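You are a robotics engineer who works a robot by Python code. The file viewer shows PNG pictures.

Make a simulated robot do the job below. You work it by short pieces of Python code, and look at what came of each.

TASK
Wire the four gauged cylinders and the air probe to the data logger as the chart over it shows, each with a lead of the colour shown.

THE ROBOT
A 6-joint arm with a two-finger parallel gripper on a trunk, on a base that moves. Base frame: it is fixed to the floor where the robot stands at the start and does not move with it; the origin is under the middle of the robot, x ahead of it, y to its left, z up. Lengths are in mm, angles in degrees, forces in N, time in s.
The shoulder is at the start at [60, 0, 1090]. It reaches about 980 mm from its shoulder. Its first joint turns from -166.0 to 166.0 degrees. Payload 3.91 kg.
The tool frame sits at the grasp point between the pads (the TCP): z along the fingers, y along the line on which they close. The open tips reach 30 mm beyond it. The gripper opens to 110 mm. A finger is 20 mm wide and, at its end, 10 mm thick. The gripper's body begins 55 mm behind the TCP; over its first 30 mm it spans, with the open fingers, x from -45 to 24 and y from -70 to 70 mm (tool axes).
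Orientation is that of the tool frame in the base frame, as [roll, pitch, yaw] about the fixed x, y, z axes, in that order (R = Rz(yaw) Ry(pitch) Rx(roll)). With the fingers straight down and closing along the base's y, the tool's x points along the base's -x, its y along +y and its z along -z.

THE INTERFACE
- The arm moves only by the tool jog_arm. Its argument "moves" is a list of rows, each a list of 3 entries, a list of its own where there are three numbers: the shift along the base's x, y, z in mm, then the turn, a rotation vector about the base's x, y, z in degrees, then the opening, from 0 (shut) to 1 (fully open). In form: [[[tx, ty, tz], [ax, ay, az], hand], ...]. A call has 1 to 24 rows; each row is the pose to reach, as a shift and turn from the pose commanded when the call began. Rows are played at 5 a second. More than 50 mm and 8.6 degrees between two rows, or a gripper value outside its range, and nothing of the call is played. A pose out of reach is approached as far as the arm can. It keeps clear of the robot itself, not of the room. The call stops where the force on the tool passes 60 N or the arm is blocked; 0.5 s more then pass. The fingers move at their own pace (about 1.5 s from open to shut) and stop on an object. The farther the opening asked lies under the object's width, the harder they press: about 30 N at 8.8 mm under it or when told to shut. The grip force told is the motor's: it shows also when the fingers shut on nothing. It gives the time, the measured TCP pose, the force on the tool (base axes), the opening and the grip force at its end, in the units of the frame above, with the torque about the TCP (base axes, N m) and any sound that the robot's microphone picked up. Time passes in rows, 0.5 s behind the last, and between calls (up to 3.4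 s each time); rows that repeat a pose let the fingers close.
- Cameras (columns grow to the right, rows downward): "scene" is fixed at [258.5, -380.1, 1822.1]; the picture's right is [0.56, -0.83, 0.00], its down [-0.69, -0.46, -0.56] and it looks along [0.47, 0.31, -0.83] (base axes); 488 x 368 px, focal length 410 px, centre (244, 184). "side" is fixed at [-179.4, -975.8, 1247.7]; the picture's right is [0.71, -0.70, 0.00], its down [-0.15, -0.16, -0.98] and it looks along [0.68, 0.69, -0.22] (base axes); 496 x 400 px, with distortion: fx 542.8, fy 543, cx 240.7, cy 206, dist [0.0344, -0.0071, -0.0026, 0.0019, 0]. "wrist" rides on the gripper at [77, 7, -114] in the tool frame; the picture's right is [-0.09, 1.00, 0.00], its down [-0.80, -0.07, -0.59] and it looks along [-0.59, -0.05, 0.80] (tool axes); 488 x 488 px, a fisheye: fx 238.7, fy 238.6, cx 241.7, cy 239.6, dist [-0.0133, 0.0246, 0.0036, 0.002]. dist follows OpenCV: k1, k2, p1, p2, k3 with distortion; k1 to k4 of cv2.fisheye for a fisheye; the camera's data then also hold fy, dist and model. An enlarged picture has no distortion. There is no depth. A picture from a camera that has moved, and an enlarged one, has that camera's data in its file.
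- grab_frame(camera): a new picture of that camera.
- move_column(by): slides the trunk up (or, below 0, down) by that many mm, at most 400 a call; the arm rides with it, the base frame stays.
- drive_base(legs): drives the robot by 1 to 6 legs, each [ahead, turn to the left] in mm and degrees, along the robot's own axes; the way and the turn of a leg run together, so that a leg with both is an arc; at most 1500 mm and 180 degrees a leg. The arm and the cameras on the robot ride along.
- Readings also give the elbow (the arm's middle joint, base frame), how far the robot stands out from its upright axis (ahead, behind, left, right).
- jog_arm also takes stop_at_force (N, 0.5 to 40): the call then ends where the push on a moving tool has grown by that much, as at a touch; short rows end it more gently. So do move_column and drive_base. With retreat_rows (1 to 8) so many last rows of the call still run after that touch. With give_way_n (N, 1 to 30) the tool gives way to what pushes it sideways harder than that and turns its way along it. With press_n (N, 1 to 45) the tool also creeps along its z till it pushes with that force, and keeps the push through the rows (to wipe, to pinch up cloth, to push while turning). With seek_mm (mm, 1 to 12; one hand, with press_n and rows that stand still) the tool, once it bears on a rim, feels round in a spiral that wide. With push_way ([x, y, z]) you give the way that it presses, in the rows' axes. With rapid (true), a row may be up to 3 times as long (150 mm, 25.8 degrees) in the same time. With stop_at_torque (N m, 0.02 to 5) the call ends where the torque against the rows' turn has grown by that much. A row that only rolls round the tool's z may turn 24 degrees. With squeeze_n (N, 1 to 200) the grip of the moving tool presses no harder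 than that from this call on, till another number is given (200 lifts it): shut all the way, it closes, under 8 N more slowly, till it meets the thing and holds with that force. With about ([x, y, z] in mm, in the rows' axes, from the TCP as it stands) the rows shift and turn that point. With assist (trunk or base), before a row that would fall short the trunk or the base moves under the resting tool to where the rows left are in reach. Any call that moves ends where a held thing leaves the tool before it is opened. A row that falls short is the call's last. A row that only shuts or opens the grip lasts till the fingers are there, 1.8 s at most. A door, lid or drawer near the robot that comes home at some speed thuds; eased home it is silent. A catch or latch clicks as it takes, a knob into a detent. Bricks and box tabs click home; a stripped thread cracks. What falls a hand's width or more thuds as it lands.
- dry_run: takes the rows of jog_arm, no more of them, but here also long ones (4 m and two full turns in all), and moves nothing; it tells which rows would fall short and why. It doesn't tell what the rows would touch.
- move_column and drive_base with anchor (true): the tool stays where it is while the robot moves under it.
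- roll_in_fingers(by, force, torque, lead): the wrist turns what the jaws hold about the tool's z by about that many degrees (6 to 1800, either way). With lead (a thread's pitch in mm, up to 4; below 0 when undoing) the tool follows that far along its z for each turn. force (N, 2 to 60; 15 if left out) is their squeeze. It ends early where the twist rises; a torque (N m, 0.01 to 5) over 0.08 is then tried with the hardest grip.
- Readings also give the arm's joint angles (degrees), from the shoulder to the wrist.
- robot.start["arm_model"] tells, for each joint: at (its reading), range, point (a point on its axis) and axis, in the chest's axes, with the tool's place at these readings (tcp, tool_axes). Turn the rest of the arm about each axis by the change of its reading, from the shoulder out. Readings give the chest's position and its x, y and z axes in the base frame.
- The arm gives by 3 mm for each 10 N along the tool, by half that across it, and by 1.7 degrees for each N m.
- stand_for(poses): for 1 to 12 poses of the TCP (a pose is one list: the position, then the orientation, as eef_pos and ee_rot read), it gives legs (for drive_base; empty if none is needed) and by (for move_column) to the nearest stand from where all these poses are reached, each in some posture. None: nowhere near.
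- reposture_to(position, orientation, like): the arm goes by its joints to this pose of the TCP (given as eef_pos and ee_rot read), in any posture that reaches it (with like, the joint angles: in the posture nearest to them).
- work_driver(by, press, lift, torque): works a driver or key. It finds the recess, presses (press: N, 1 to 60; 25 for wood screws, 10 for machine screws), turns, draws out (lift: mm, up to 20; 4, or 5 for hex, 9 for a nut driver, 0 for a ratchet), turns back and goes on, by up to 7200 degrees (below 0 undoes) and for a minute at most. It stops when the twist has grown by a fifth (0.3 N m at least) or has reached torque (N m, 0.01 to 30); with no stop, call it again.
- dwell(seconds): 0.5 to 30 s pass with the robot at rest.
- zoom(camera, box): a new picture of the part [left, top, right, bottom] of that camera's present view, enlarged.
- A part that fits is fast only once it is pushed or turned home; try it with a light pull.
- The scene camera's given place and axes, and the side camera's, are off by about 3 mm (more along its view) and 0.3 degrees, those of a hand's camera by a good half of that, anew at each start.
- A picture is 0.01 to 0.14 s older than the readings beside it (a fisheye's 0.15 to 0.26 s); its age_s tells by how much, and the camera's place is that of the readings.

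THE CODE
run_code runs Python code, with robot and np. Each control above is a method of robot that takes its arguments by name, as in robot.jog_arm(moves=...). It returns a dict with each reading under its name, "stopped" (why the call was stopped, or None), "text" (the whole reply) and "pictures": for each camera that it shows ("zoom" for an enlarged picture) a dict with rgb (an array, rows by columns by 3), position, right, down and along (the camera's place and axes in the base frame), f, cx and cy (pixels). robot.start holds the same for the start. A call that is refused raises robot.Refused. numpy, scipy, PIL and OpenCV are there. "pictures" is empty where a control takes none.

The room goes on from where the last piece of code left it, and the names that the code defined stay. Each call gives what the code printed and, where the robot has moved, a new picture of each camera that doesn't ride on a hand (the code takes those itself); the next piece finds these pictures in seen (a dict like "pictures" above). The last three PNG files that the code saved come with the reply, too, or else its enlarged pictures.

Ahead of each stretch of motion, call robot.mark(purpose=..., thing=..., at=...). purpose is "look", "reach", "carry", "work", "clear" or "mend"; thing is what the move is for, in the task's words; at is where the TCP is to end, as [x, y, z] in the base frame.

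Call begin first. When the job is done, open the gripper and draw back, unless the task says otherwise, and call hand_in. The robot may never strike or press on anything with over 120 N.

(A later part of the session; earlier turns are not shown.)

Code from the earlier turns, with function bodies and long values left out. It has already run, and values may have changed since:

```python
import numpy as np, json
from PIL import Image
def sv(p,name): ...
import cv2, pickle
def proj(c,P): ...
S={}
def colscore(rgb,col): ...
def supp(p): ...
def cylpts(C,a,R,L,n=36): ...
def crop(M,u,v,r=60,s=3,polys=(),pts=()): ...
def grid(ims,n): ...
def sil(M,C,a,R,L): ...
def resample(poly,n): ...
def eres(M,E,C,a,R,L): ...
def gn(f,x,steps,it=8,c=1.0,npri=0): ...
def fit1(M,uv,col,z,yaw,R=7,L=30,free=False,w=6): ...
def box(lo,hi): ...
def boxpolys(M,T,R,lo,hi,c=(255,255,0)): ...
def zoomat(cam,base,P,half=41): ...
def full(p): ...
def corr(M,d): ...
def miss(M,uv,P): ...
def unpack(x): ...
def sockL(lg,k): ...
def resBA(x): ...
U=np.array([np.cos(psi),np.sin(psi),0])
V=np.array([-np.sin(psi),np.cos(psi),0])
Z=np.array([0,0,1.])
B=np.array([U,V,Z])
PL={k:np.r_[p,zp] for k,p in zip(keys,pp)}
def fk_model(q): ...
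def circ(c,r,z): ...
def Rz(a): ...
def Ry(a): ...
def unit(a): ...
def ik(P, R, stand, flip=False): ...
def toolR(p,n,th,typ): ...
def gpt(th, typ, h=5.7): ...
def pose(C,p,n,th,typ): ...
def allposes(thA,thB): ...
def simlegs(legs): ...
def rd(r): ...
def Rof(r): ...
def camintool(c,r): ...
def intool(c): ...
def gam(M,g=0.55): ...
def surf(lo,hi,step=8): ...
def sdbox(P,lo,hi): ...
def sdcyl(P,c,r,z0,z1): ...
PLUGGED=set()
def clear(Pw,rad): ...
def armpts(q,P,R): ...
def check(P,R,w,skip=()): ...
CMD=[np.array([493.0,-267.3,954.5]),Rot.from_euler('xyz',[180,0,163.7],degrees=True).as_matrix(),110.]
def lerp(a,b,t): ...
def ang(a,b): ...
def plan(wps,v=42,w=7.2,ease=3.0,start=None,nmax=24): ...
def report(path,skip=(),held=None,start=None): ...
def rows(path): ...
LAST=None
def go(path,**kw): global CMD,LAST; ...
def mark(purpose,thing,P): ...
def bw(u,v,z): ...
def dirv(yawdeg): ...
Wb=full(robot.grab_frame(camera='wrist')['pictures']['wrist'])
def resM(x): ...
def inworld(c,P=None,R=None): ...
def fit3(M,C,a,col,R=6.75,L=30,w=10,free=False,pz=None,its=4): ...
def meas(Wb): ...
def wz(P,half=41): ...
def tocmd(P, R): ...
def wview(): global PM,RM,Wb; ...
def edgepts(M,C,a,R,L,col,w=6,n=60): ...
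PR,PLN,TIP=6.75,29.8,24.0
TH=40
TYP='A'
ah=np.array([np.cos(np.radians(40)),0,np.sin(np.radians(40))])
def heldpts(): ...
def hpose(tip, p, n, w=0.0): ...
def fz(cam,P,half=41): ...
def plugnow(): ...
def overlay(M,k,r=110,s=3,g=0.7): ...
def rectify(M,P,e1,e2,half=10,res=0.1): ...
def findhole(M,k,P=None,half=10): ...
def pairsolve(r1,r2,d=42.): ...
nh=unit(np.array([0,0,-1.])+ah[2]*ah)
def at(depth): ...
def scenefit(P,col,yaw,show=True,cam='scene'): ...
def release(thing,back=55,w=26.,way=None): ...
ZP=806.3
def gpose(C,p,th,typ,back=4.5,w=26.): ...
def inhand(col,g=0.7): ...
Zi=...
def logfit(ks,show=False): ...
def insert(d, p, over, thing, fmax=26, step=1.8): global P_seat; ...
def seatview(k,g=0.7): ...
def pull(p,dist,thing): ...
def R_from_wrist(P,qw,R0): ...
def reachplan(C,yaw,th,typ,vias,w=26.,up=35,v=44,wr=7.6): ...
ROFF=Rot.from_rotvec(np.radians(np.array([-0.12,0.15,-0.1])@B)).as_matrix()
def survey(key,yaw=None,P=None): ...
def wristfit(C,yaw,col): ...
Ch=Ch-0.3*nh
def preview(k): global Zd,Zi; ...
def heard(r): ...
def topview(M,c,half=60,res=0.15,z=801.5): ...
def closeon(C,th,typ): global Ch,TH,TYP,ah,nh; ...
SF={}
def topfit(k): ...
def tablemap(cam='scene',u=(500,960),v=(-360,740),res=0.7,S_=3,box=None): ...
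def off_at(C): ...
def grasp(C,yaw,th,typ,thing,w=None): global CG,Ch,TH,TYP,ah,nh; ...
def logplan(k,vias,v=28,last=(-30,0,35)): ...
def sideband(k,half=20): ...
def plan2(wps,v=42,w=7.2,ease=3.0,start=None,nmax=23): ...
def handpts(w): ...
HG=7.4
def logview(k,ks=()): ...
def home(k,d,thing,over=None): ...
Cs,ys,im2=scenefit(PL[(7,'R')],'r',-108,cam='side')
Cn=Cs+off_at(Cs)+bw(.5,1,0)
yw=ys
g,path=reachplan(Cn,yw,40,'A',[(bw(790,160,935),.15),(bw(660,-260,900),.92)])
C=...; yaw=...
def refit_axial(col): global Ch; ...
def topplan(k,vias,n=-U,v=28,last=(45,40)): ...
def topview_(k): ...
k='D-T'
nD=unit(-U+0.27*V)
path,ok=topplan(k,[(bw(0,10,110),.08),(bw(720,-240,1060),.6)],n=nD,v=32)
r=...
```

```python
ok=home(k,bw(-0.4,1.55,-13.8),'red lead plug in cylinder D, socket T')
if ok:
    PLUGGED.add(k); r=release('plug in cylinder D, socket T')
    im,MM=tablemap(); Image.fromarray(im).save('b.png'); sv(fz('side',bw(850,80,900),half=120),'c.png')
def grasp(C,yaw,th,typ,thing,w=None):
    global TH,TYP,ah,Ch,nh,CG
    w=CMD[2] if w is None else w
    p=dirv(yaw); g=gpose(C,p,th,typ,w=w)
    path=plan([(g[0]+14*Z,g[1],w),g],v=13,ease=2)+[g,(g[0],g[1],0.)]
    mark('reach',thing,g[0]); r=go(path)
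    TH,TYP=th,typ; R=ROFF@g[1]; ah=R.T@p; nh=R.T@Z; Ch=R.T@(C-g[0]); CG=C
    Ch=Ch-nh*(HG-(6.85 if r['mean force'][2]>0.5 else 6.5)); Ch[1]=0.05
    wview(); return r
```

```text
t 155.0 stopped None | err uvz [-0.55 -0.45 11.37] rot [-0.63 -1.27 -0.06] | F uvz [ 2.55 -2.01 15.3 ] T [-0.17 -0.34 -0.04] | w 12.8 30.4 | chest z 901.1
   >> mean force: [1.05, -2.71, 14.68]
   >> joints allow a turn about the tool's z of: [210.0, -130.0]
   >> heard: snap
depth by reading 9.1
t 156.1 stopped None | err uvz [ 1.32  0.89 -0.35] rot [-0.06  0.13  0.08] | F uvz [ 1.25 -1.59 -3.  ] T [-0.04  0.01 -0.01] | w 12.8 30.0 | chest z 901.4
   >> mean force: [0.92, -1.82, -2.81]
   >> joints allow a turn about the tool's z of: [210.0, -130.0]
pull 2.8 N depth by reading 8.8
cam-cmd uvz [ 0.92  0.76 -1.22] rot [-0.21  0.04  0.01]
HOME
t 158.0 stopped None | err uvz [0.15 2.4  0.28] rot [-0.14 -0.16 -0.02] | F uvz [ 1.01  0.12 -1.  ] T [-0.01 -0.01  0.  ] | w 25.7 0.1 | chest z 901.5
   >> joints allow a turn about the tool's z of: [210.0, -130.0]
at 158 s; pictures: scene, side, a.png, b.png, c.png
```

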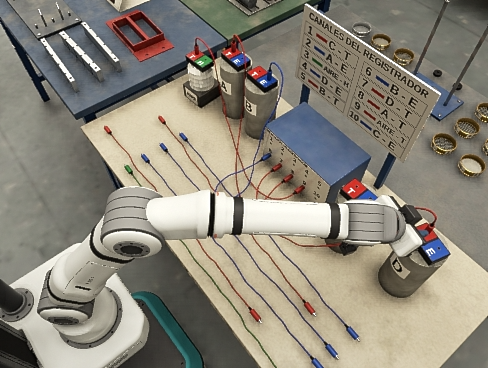

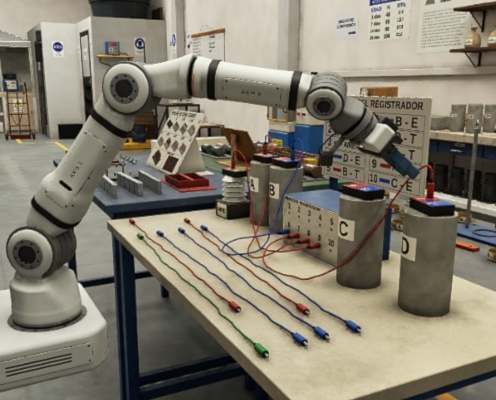

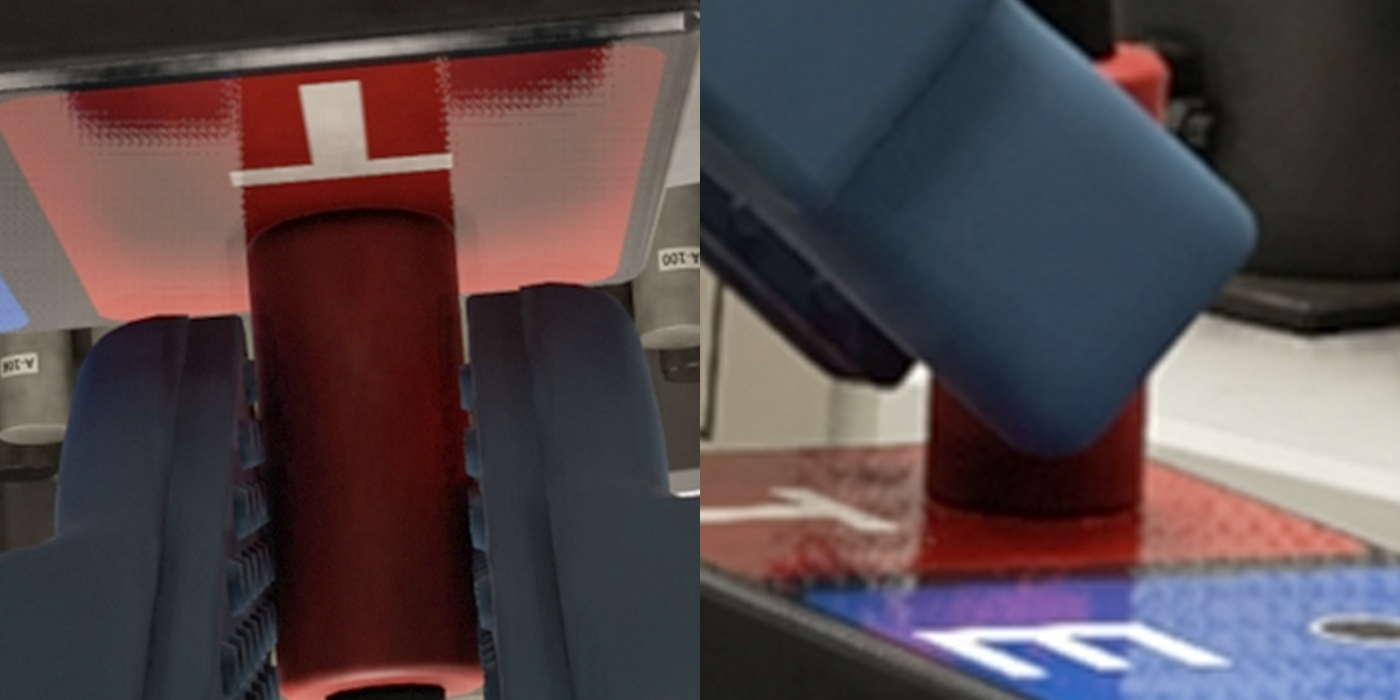

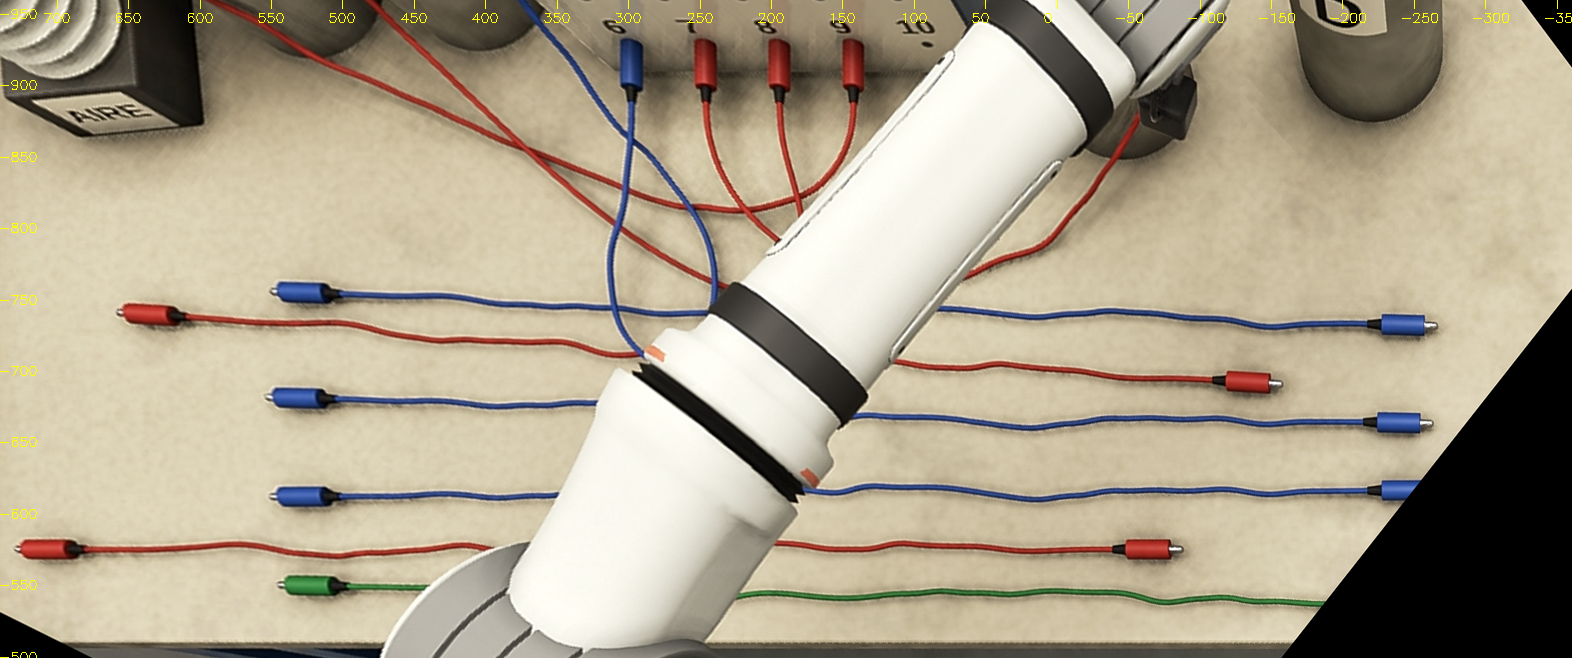

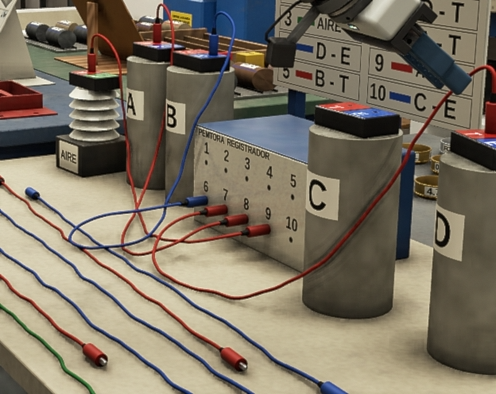

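```python
Za=fz('scene',S['A-E']+10*Z,half=41); Zb=fz('side',S['A-E']+10*Z,half=41)
Image.fromarray(np.hstack([crop(Za,244,184,r=184,s=2),crop(Zb,248,200,r=184,s=2)])).save('a.png')
def skel(M,col,mask=None):
    m=(colscore(cv2.GaussianBlur(M['rgb'],(0,0),0.8),col)>0.3); return m
def cable3d(col,lo,hi,M_a,M_b,step=2.):
    g=np.array(np.meshgrid(*[np.arange(a,b,step) for a,b in zip(lo,hi)],indexing='ij')).reshape(3,-1).T; ok=np.ones(len(g),bool)
    for M in(M_a,M_b):
        m=cv2.erode(skel(M,col).astype(np.uint8),np.ones((2,2),np.uint8)); q=proj(M,g@B).round().astype(int); H,W=m.shape
        ins=(q[:,0]>=0)&(q[:,0]<W)&(q[:,1]>=0)&(q[:,1]<H); o=np.zeros(len(g),bool); o[ins]=m[q[ins,1],q[ins,0]]>0; ok&=o
    return g[ok]
P=cable3d('r',(900,430,1024),(1030,560,1120),Za,Zb)
lab,cnt=np.unique((P[:,1]//8).astype(int),return_counts=True)
for l in lab:
    q=P[(P[:,1]//8).astype(int)==l]; print(l*8+4,len(q),'u',q[:,0].min(),q[:,0].max(),'z',q[:,2].min(),q[:,2].max())
```

```text
428 5 u 932.0 944.0 z 1036.0 1086.0
436 20 u 932.0 940.0 z 1070.0 1086.0
444 30 u 938.0 950.0 z 1044.0 1084.0
452 50 u 944.0 956.0 z 1032.0 1080.0
460 126 u 934.0 962.0 z 1024.0 1090.0
468 169 u 936.0 968.0 z 1024.0 1088.0
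476 188 u 940.0 972.0 z 1024.0 1086.0
484 176 u 944.0 978.0 z 1024.0 1080.0
492 219 u 944.0 982.0 z 1026.0 1078.0
500 315 u 946.0 986.0 z 1026.0 1080.0
508 442 u 950.0 992.0 z 1024.0 1082.0
516 541 u 956.0 996.0 z 1024.0 1082.0
524 588 u 960.0 1000.0 z 1024.0 1082.0
532 532 u 964.0 1004.0 z 1024.0 1082.0
540 526 u 968.0 1010.0 z 1024.0 1082.0
548 481 u 972.0 1014.0 z 1024.0 1076.0
556 336 u 978.0 1018.0 z 1024.0 1062.0
at 158 s; pictures: a.png
```

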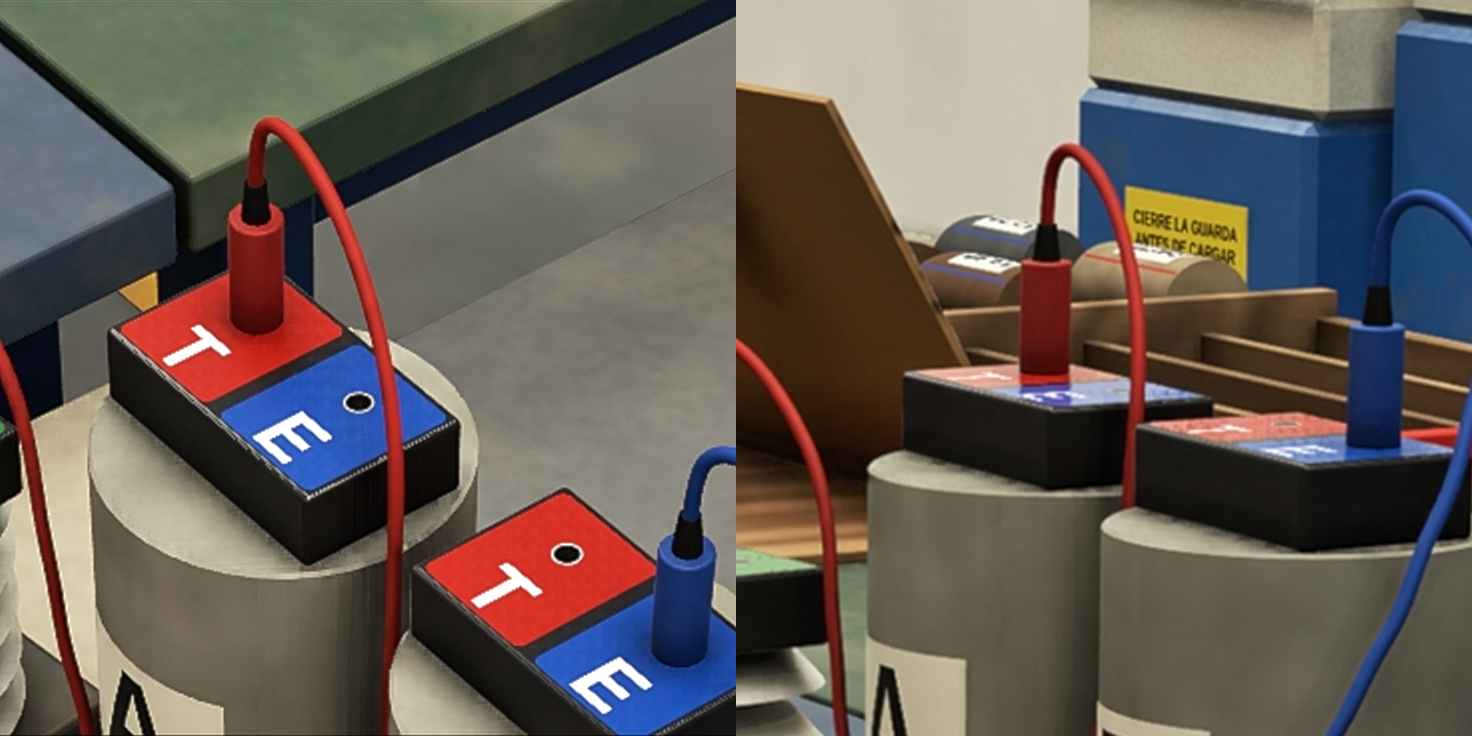

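```python
Cn,yw,im=survey((4,'L')); Image.fromarray(im).save('b.png')
g,path=reachplan(Cn+off_at(Cn),yw,40,'A',[(bw(770,-110,1085),.1),(bw(745,460,915),.94)],v=46,wr=8)
ok=report(path); print(ok)
if ok:
    mark('reach','blue lead for A-E, its left plug',g[0]); r=go(path)
    C,yaw,e,n=wristfit(Cn+off_at(Cn),yw,'b')
    Image.fromarray(topview(wz(C,half=80),C,50,0.125)).save('c.png')
```

```text
scene plug [754.16 523.53 806.3 ] yaw 69.9 e 0.12 54
 moved [ 0.47 -0.56  0.38]
rows 20 step 47 mm 8.1 deg dq max [5. 5. 0. 8. 2. 1. 7.] 
 qmin [-15.   4.   0.  69.  28.  38. -38.] qmax [ 39.  29.   0. 114.  55.  48.  71.] 
 clearance {'table': (34.4, 20), 'plugD-T': (40.6, 1), 'D': (41.3, 1), 'C': (46.3, 5)}
True
t 162.4 stopped None | err uvz [-0.75  1.34  0.99] rot [-0.13 -0.23 -0.1 ] | F uvz [ 0.54  0.28 -0.1 ] T [ 0.01  0.   -0.03] | w 25.7 0.0 | chest z 901.5
   >> joints allow a turn about the tool's z of: [100.0, -240.0]
cam-cmd uvz [-0.21  1.02  0.42] rot [-0.19 -0.18  0.03]
wrist plug [755.02 525.02 806.3 ] diff [ 0.32 -0.63  0.  ] yaw 69.2 e 0.78 n 53
at 162 s; pictures: scene, side, b.png, a.png, c.png
```

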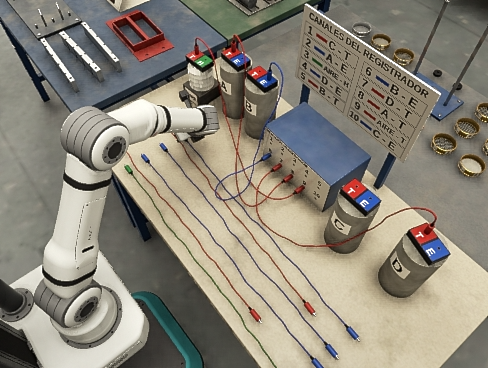

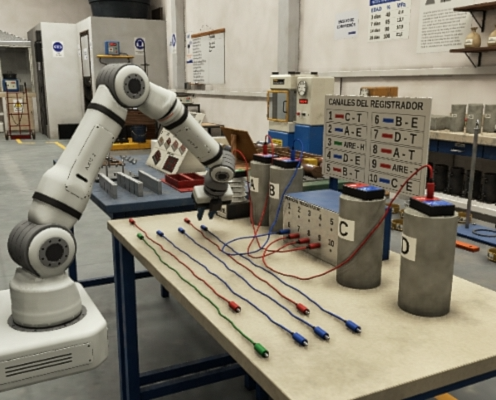

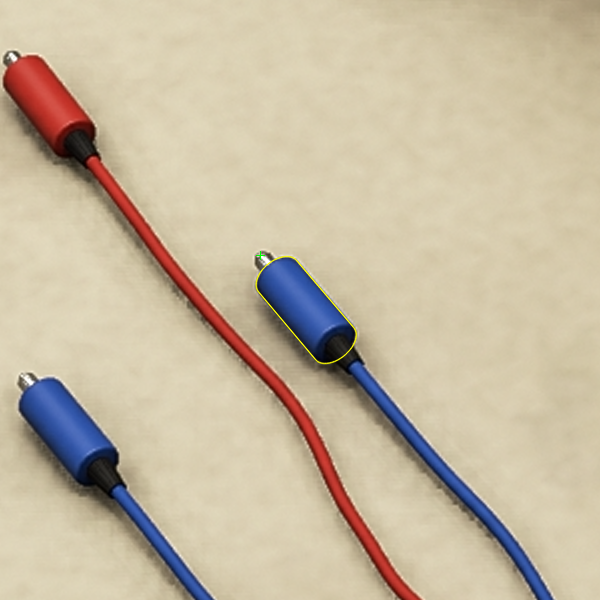

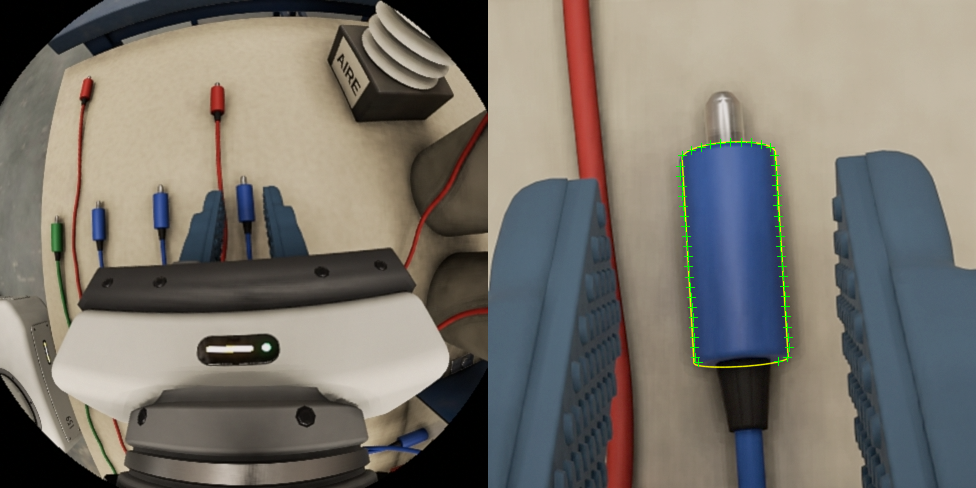

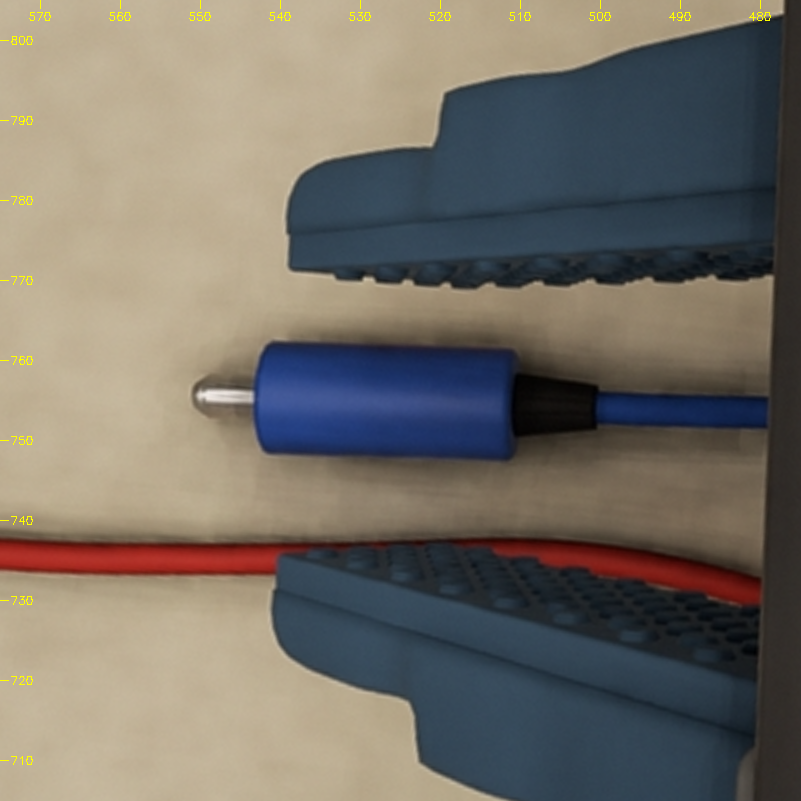

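```python
def grasp_n(C,yaw,th,typ,thing,side,o0,o1,w=21.):
    global TH,TYP,ah,Ch,nh,CG
    p=dirv(yaw); e=unit(side-(side@p)*p); g=gpose(C,p,th,typ,w=w); P,R=g[0],g[1]
    path=plan([(P+e*o0+24*Z,R,w),(P+e*o0+12.5*Z,R,w)],v=10,ease=2)+[(P+e*o0+7.5*Z,R,w)]
    n=max(1,int(np.ceil((o1-o0)/3.5))); path+=[(P+e*(o0+(o1-o0)*(i+1)/n)+6*Z,R,w) for i in range(n)]
    path+=[(P+e*o1+3*Z,R,w),(P+e*o1,R,w),(P+e*o1,R,w),(P+e*o1,R,0.)]
    mark('reach',thing,P+e*o1); r=go(path)
    TH,TYP=th,typ; Rm=ROFF@R; ah=Rm.T@p; nh=Rm.T@Z; Ch=Rm.T@(C-P); CG=C+e*o1
    Ch=Ch-nh*(HG-(6.85 if r['mean force'][2]>0.5 else 6.5)); Ch[1]=0.05
    wview(); return r
r=grasp_n(C,70.5,40,'A','blue lead for A-E, its left plug',U,2.0,5.5)
Image.fromarray(np.hstack([refit_axial('b'),cv2.resize(Wb['rgb'],(880,880))])).save('c.png')
k='A-E'; S[k]=SF[k]+bw(0,1.6,0)
def topplan(k,vias,n=-U,v=28,last=(45,40),gap=14):
    n=unit(n); tgt=hpose(S[k]+gap*Z,-Z,n)
    path=plan2([(CMD[0]+vias[0][0],vias[0][1],0.)]+[(P,t,0.) for P,t in vias[1:]]+[(tgt[0]+last[0]*n+last[1]*Z,tgt[1],0.),tgt],v=v,w=7.6)
    return path,report(path,skip=('table',),held=heldpts())
path,ok=topplan(k,[(bw(5,-5,70),.04),(bw(810,510,1050),.75)],last=(75,4),gap=11)
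```

```text
t 165.2 stopped None | err uvz [-1.69  0.61  1.09] rot [-0.22  0.23 -0.04] | F uvz [-0.26 -0.5   2.4 ] T [0.06 0.03 0.03] | w 12.5 30.3 | chest z 901.5
   >> mean force: [-1.07, 0.29, 3.15]
   >> joints allow a turn about the tool's z of: [100.0, -240.0]
cam-cmd uvz [-0.38 -0.29 -0.17] rot [-0.3   0.21  0.07]
axial refit 1.50 from 23 points
rows 23 step 28 mm 7.6 deg dq max [1. 3. 0. 5. 8. 1. 3.] 
 qmin [-29.  18.   0.  65. -36.  39.  45.] qmax [-16.  33.   0. 103.  57.  46.  67.] 
 clearance {'held/A': (11.1, 22), 'plugA-T': (24.8, 22), 'A': (28.4, 20), 'B': (109.1, 5)}
at 165 s; pictures: scene, side, c.png
```

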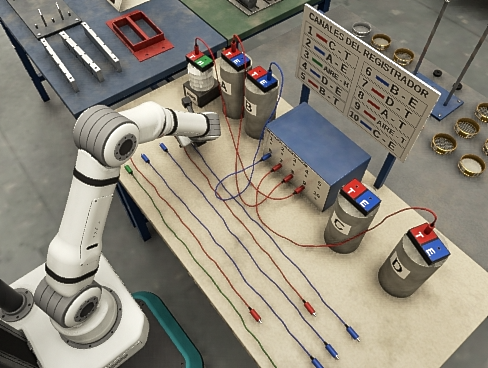

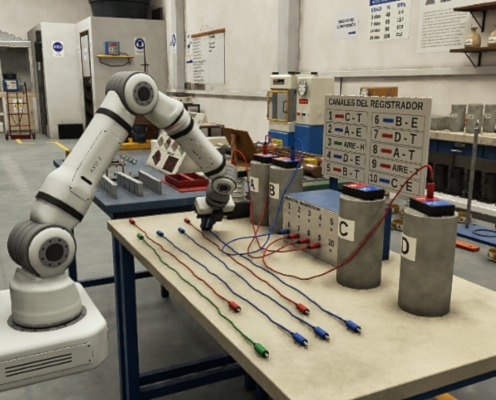

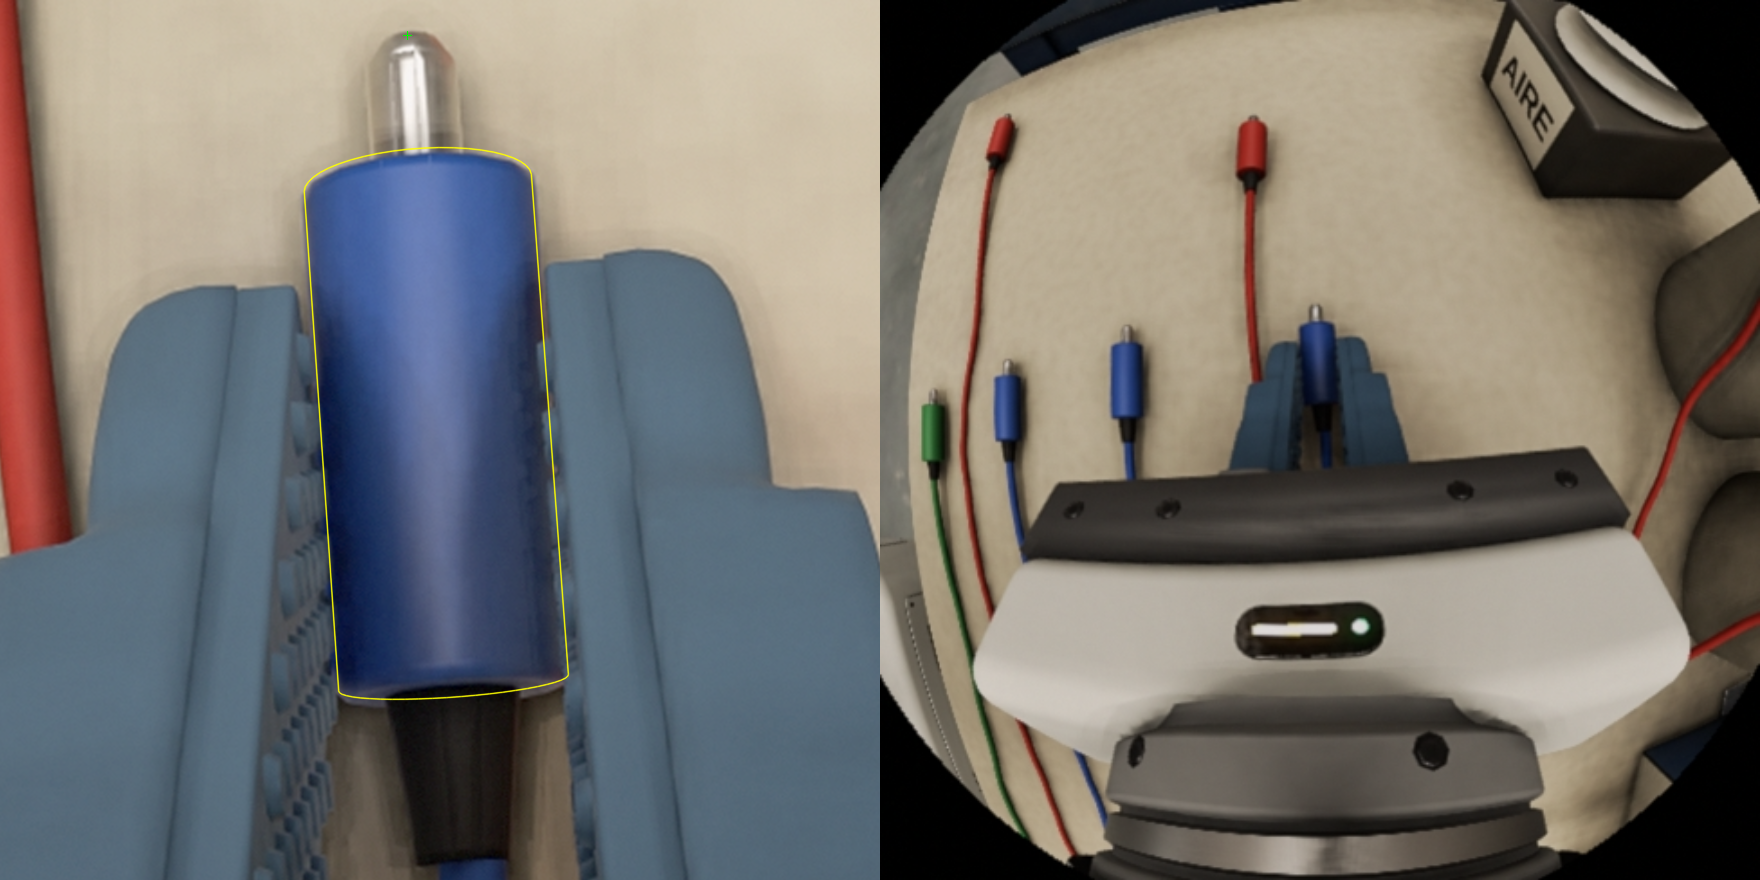

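```python
mark('carry','blue lead plug to cylinder A, socket E',hpose(S[k]-9*Z,-Z,-U)[0])
r=go(path); d=topview_(k)
Za=fz('scene',S['A-E']+10*Z,half=41); Zb=fz('side',S['A-E']+10*Z,half=41)
Image.fromarray(np.hstack([crop(Za,244,184,r=184,s=2),crop(Zb,248,200,r=184,s=2)])).save('c.png')
```

```text
t 170.2 stopped None | err uvz [ 0.22 -0.06  0.27] rot [ 0.07 -0.45  0.02] | F uvz [-0.23 -0.6  -0.3 ] T [-0.01  0.03  0.05] | w 12.6 30.7 | chest z 901.5
   >> joints allow a turn about the tool's z of: [120.0, -210.0]
cam-cmd uvz [ 0.15  0.23 -0.48] rot [-0.16 -0.45 -0.07]
plane hit - tip [  1.26   0.49 -11.  ] 0.94
side lateral axis [ 0.87 -0.5   0.  ]
at 170 s; pictures: scene, side, a.png, b.png, c.png
```

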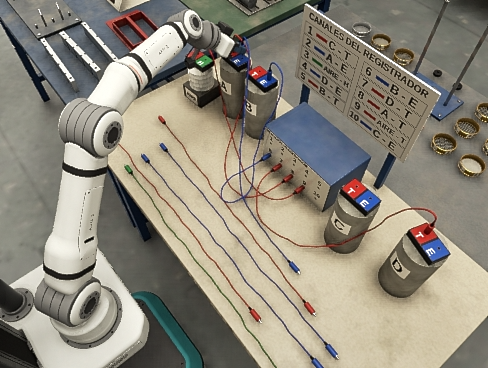

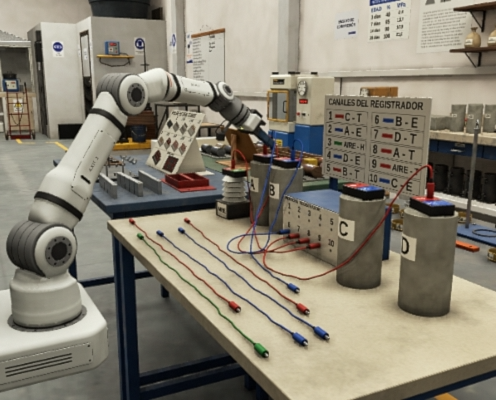

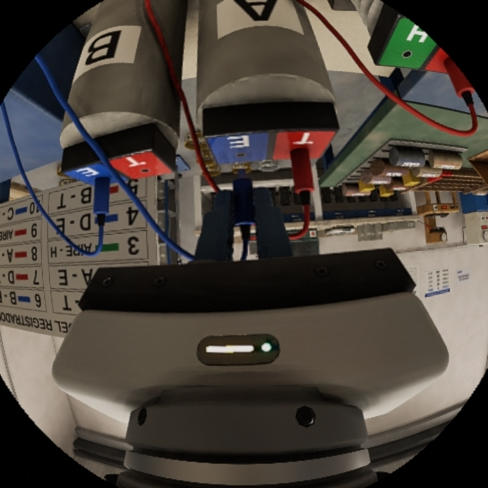

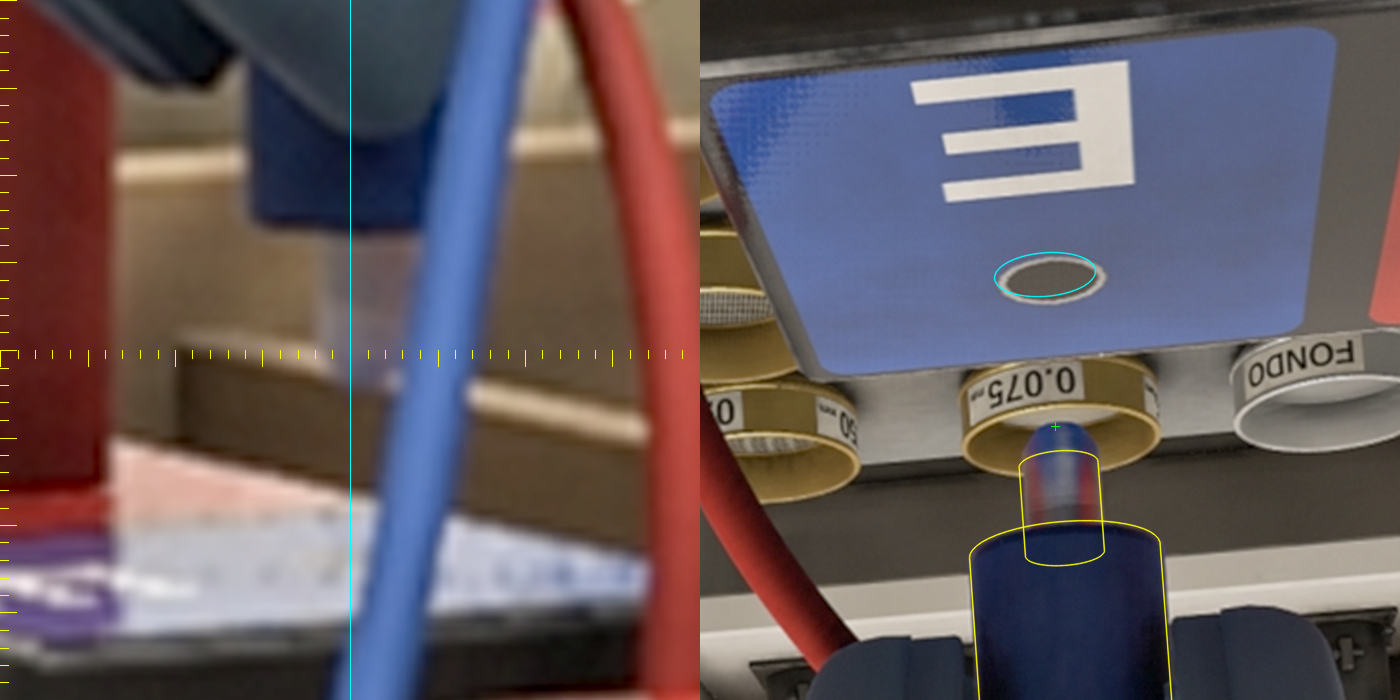

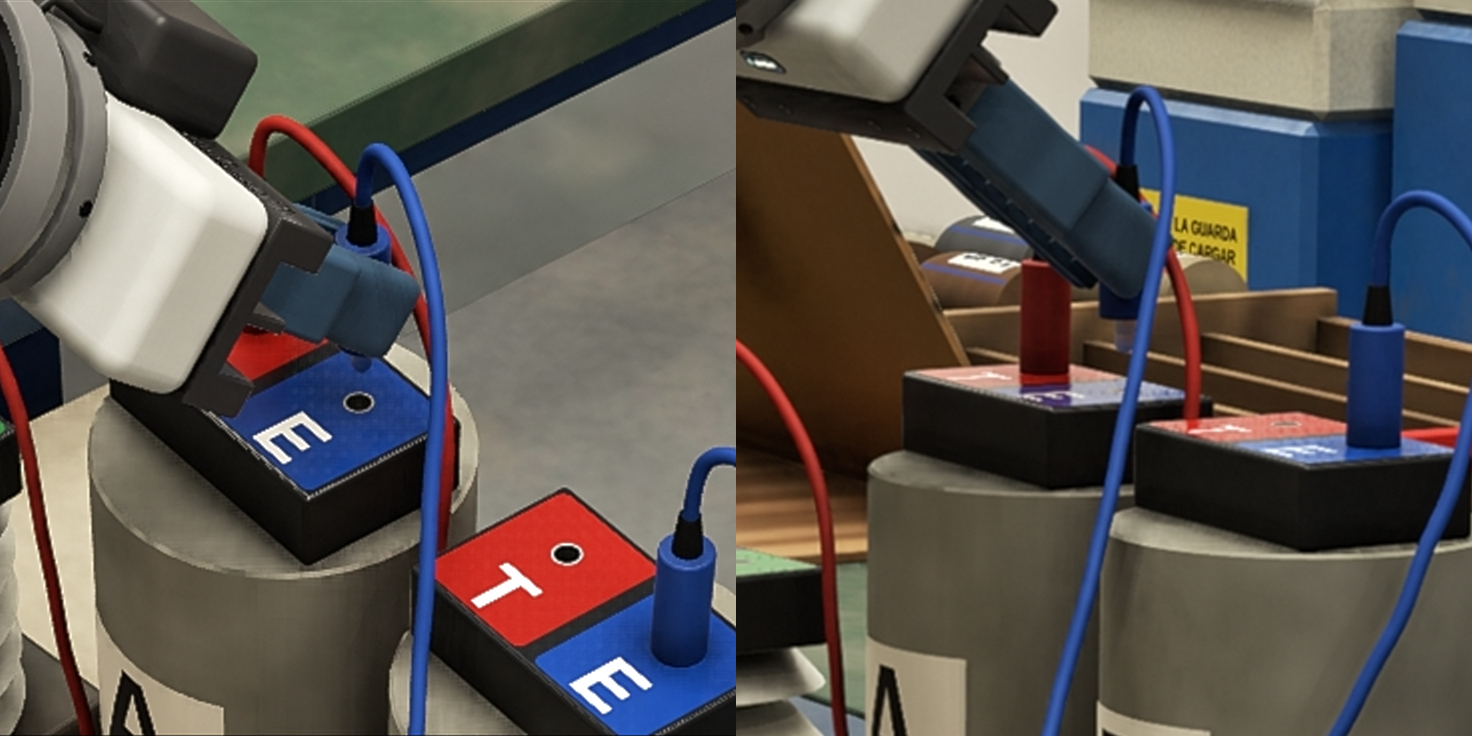

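```python
ok=home(k,bw(-0.3,0.35,-10.3),'blue lead plug in cylinder A, socket E',over=12)
if ok:
    PLUGGED.add(k); r=release('plug in cylinder A, socket E')
    im,MM=tablemap(); Image.fromarray(im).save('b.png'); sv(fz('side',bw(900,400,940),half=90),'c.png')
```

```text
t 173.6 stopped None | err uvz [-1.51 -0.96 11.87] rot [ 0.13 -1.75  0.3 ] | F uvz [ 5.7   0.59 16.1 ] T [ 0.04 -0.46  0.07] | w 12.5 29.4 | chest z 900.8
   >> mean force: [5.15, -0.45, 16.51]
   >> joints allow a turn about the tool's z of: [120.0, -220.0]
   >> heard: snap
depth by reading 9.1
t 174.7 stopped None | err uvz [ 0.84  0.85 -1.17] rot [-0.31 -0.05 -0.14] | F uvz [ 1.64 -0.83 -3.1 ] T [-0.07  0.05 -0.06] | w 12.5 30.6 | chest z 901.4
   >> mean force: [0.91, -2.09, -2.89]
   >> joints allow a turn about the tool's z of: [120.0, -220.0]
pull 2.9 N depth by reading 9.3
cam-cmd uvz [ 0.78  0.69 -1.56] rot [-0.51 -0.   -0.2 ]
HOME
t 176.3 stopped None | err uvz [-0.18 -0.53  0.88] rot [ 0.07 -0.35 -0.18] | F uvz [-0.39 -0.76  0.4 ] T [-0.    0.01 -0.02] | w 25.6 0.0 | chest z 901.5
   >> joints allow a turn about the tool's z of: [120.0, -220.0]
at 176 s; pictures: scene, side, a.png, b.png, c.png
```

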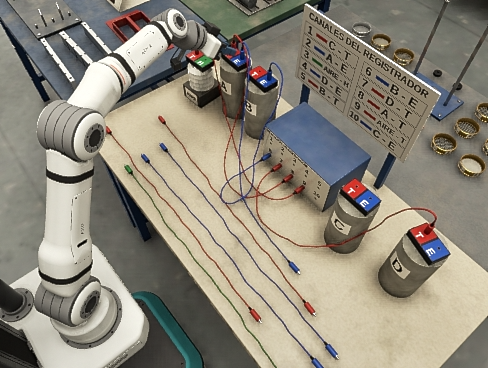

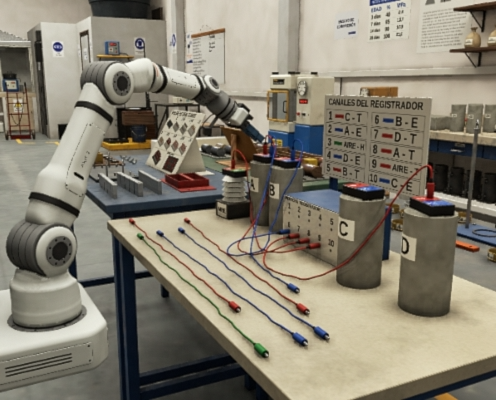

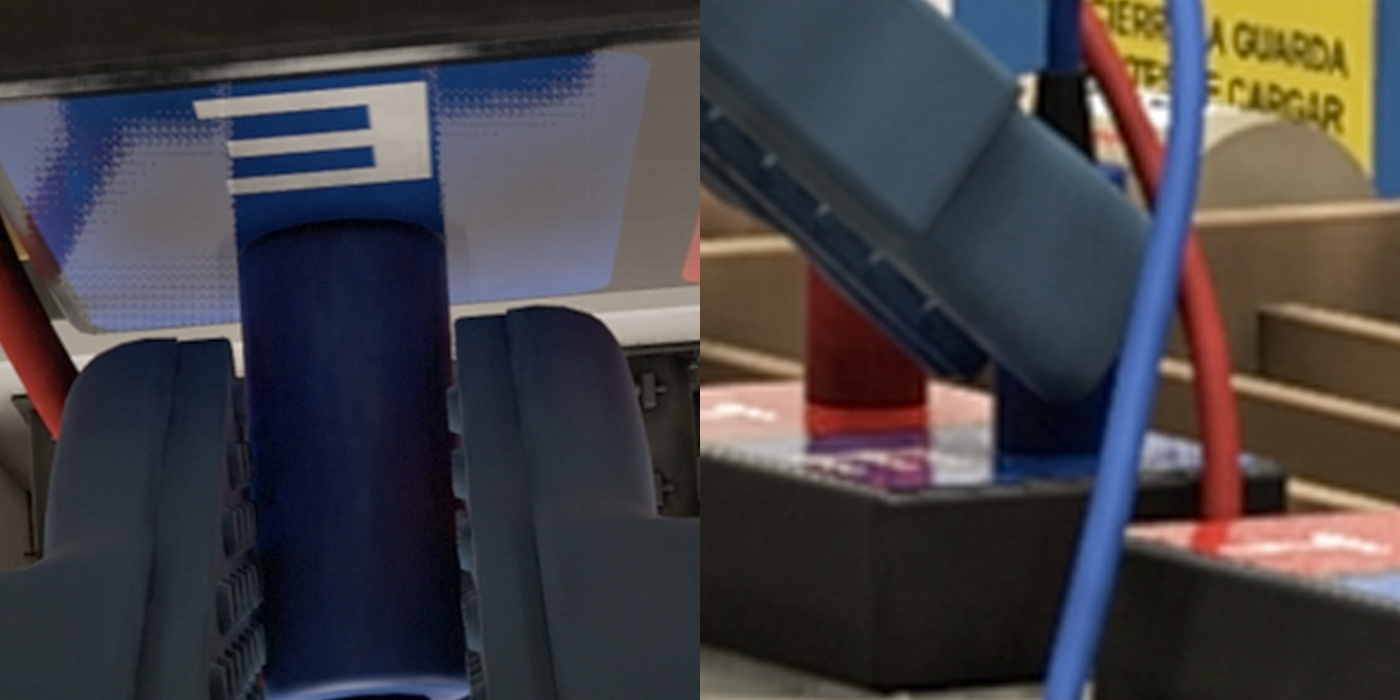

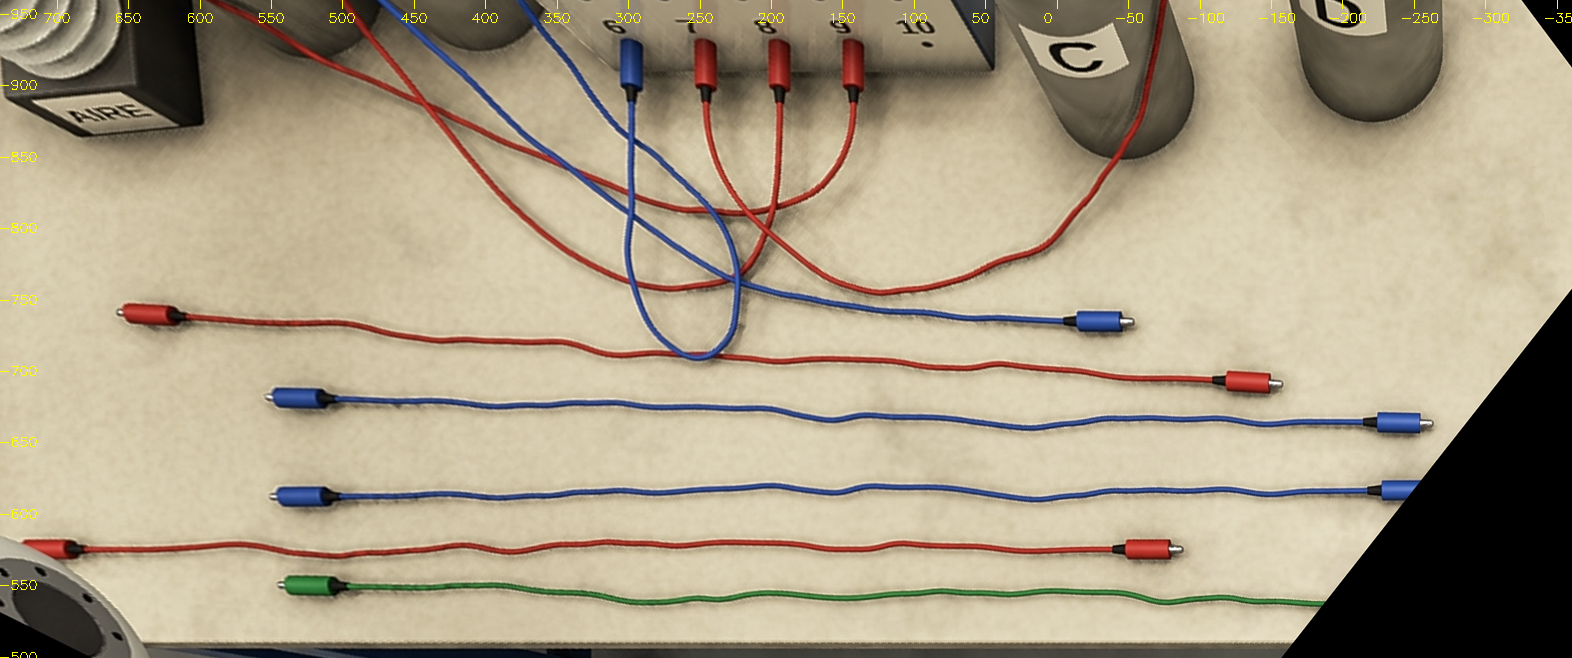

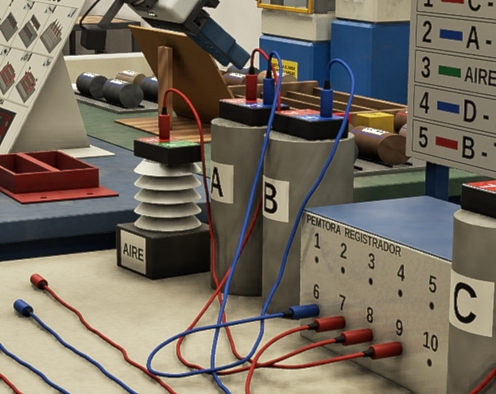

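```python
Cn,yw,im=survey((4,'R'),yaw=-110,P=bw(734,-31,ZP)); Image.fromarray(im).save('b.png')
g,path=reachplan(Cn+off_at(Cn),yw,35,'B',[(bw(790,450,1090),.1),(bw(735,40,925),.9)])
ok=report(path); print(ok)
if ok:
    mark('reach','blue lead from A-E, its other plug',g[0]); r=go(path)
    C,yaw,e,n=wristfit(Cn+off_at(Cn),yw,'b')
```

```text
scene plug [734.1  -30.76 806.3 ] yaw -109.1 e 0.3 55
 moved [  3.41 211.24   0.38]
rows 18 step 45 mm 7.8 deg dq max [4. 5. 0. 7. 1. 1. 5.] 
 qmin [-28.   5.   0.  73. -46.  40.  48.] qmax [ 14.  26.   0. 112. -35.  51. 110.] 
 clearance {'table': (34.3, 18), 'plugA-E': (39.4, 1), 'A': (43.6, 1), 'B': (87.6, 4)}
True
t 180.4 stopped None | err uvz [-2.06 -0.65  1.29] rot [-0.22  0.4   0.04] | F uvz [ 0.44 -0.7  -0.4 ] T [-0.    0.01  0.  ] | w 25.6 0.1 | chest z 901.5
   >> joints allow a turn about the tool's z of: [60.0, -280.0]
cam-cmd uvz [-0.59  0.15  1.24] rot [-0.22  0.49  0.15]
wrist plug [736.3  -25.82 806.3 ] diff [1.   4.04 0.  ] yaw -108.9 e 0.38 n 51
at 180 s; pictures: scene, side, b.png, a.png
```

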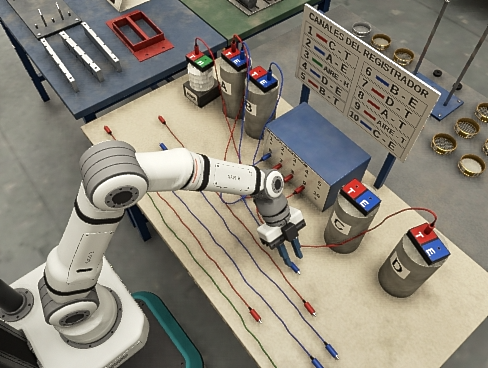

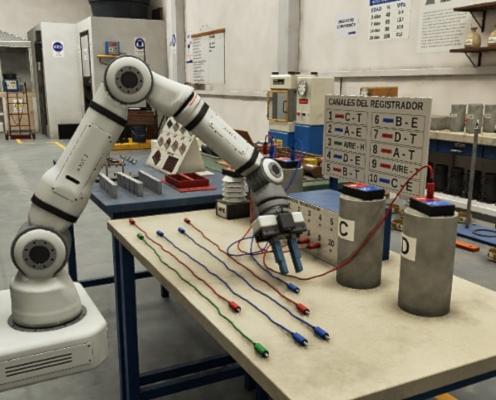

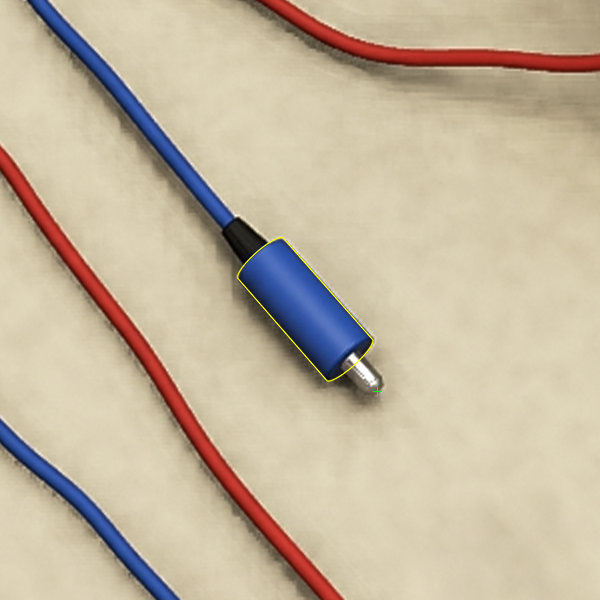

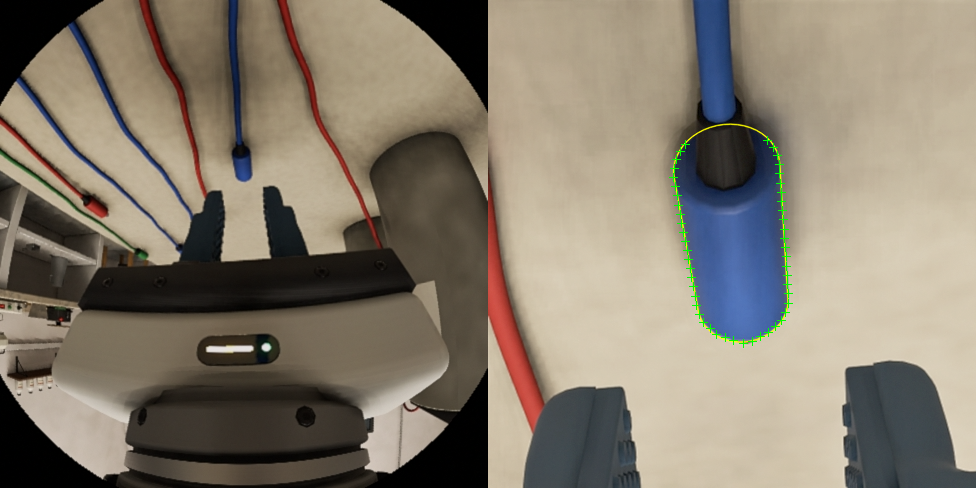

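```python
def blendB(C,Cn,yaw,f=0.35):
    p=dirv(yaw); return C-(1-f)*((C-Cn)@p)*p
C=blendB(C,Cn+off_at(Cn),yaw)
r=grasp(C,yaw,35,'B','blue lead from A-E, its other plug')
Zh,im0=inhand('b'); Image.fromarray(im0).save('c.png')
k=2
path,ok=logplan(k,[(bw(5,5,70),.08),(bw(800,130,945),.75)],last=(-25,-5,20))
if ok and 11.5<r['width']<14:
    mark('carry','blue lead plug to logger channel 2',hpose(S[k]+9*U,U,Z)[0])
    r=go(path); d=logview(k,[1,3,4])
```

```text
t 182.1 stopped None | err uvz [-1.29  0.02  0.59] rot [-0.42  0.15 -0.12] | F uvz [-0.06 -0.13  1.3 ] T [-0.07 -0.01  0.04] | w 13.0 30.0 | chest z 901.5
   >> mean force: [0.17, -0.36, 1.16]
   >> joints allow a turn about the tool's z of: [50.0, -280.0]
cam-cmd uvz [-0.32 -0.37  1.36] rot [-0.32  0.32 -0.15]
rows 18 step 28 mm 7.4 deg dq max [2. 3. 0. 2. 4. 2. 9.] 
 qmin [  0.  12.   0. 107. -49.  19.   3.] qmax [ 15.  27.   0. 111.  -2.  47. 114.] 
 clearance {'held/logger': (16.6, 18), 'logger': (31.4, 18), 'C': (64.1, 1), 'held/C': (77.7, 7)}
t 185.9 stopped None | err uvz [ 0.25 -1.27 -0.45] rot [ 0.04 -0.25 -0.2 ] | F uvz [-0.57 -0.19 -0.1 ] T [0.01 0.01 0.04] | w 13.0 29.9 | chest z 901.5
   >> joints allow a turn about the tool's z of: [170.0, -170.0]
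cam-cmd uvz [-0.33  0.    0.04] rot [-0.04 -0.13 -0.13]
plane hit - tip [18.    0.33 -0.45] 0.94
 hole 1 [-0.    0.3  -0.48] 0.94; hole 3 [-0.    0.49 -0.23] 0.95; hole 4 [ 0.    0.58 -0.24] 0.95; hole 2 [-0.    0.29 -0.47] 0.94;
 shift uvz [ 0.21  0.31 -0.47] yaw 0.17 rms 0.04
grid - tip [18.21  0.31 -0.47]
at 186 s; pictures: scene, side, c.png, a.png, b.png
```

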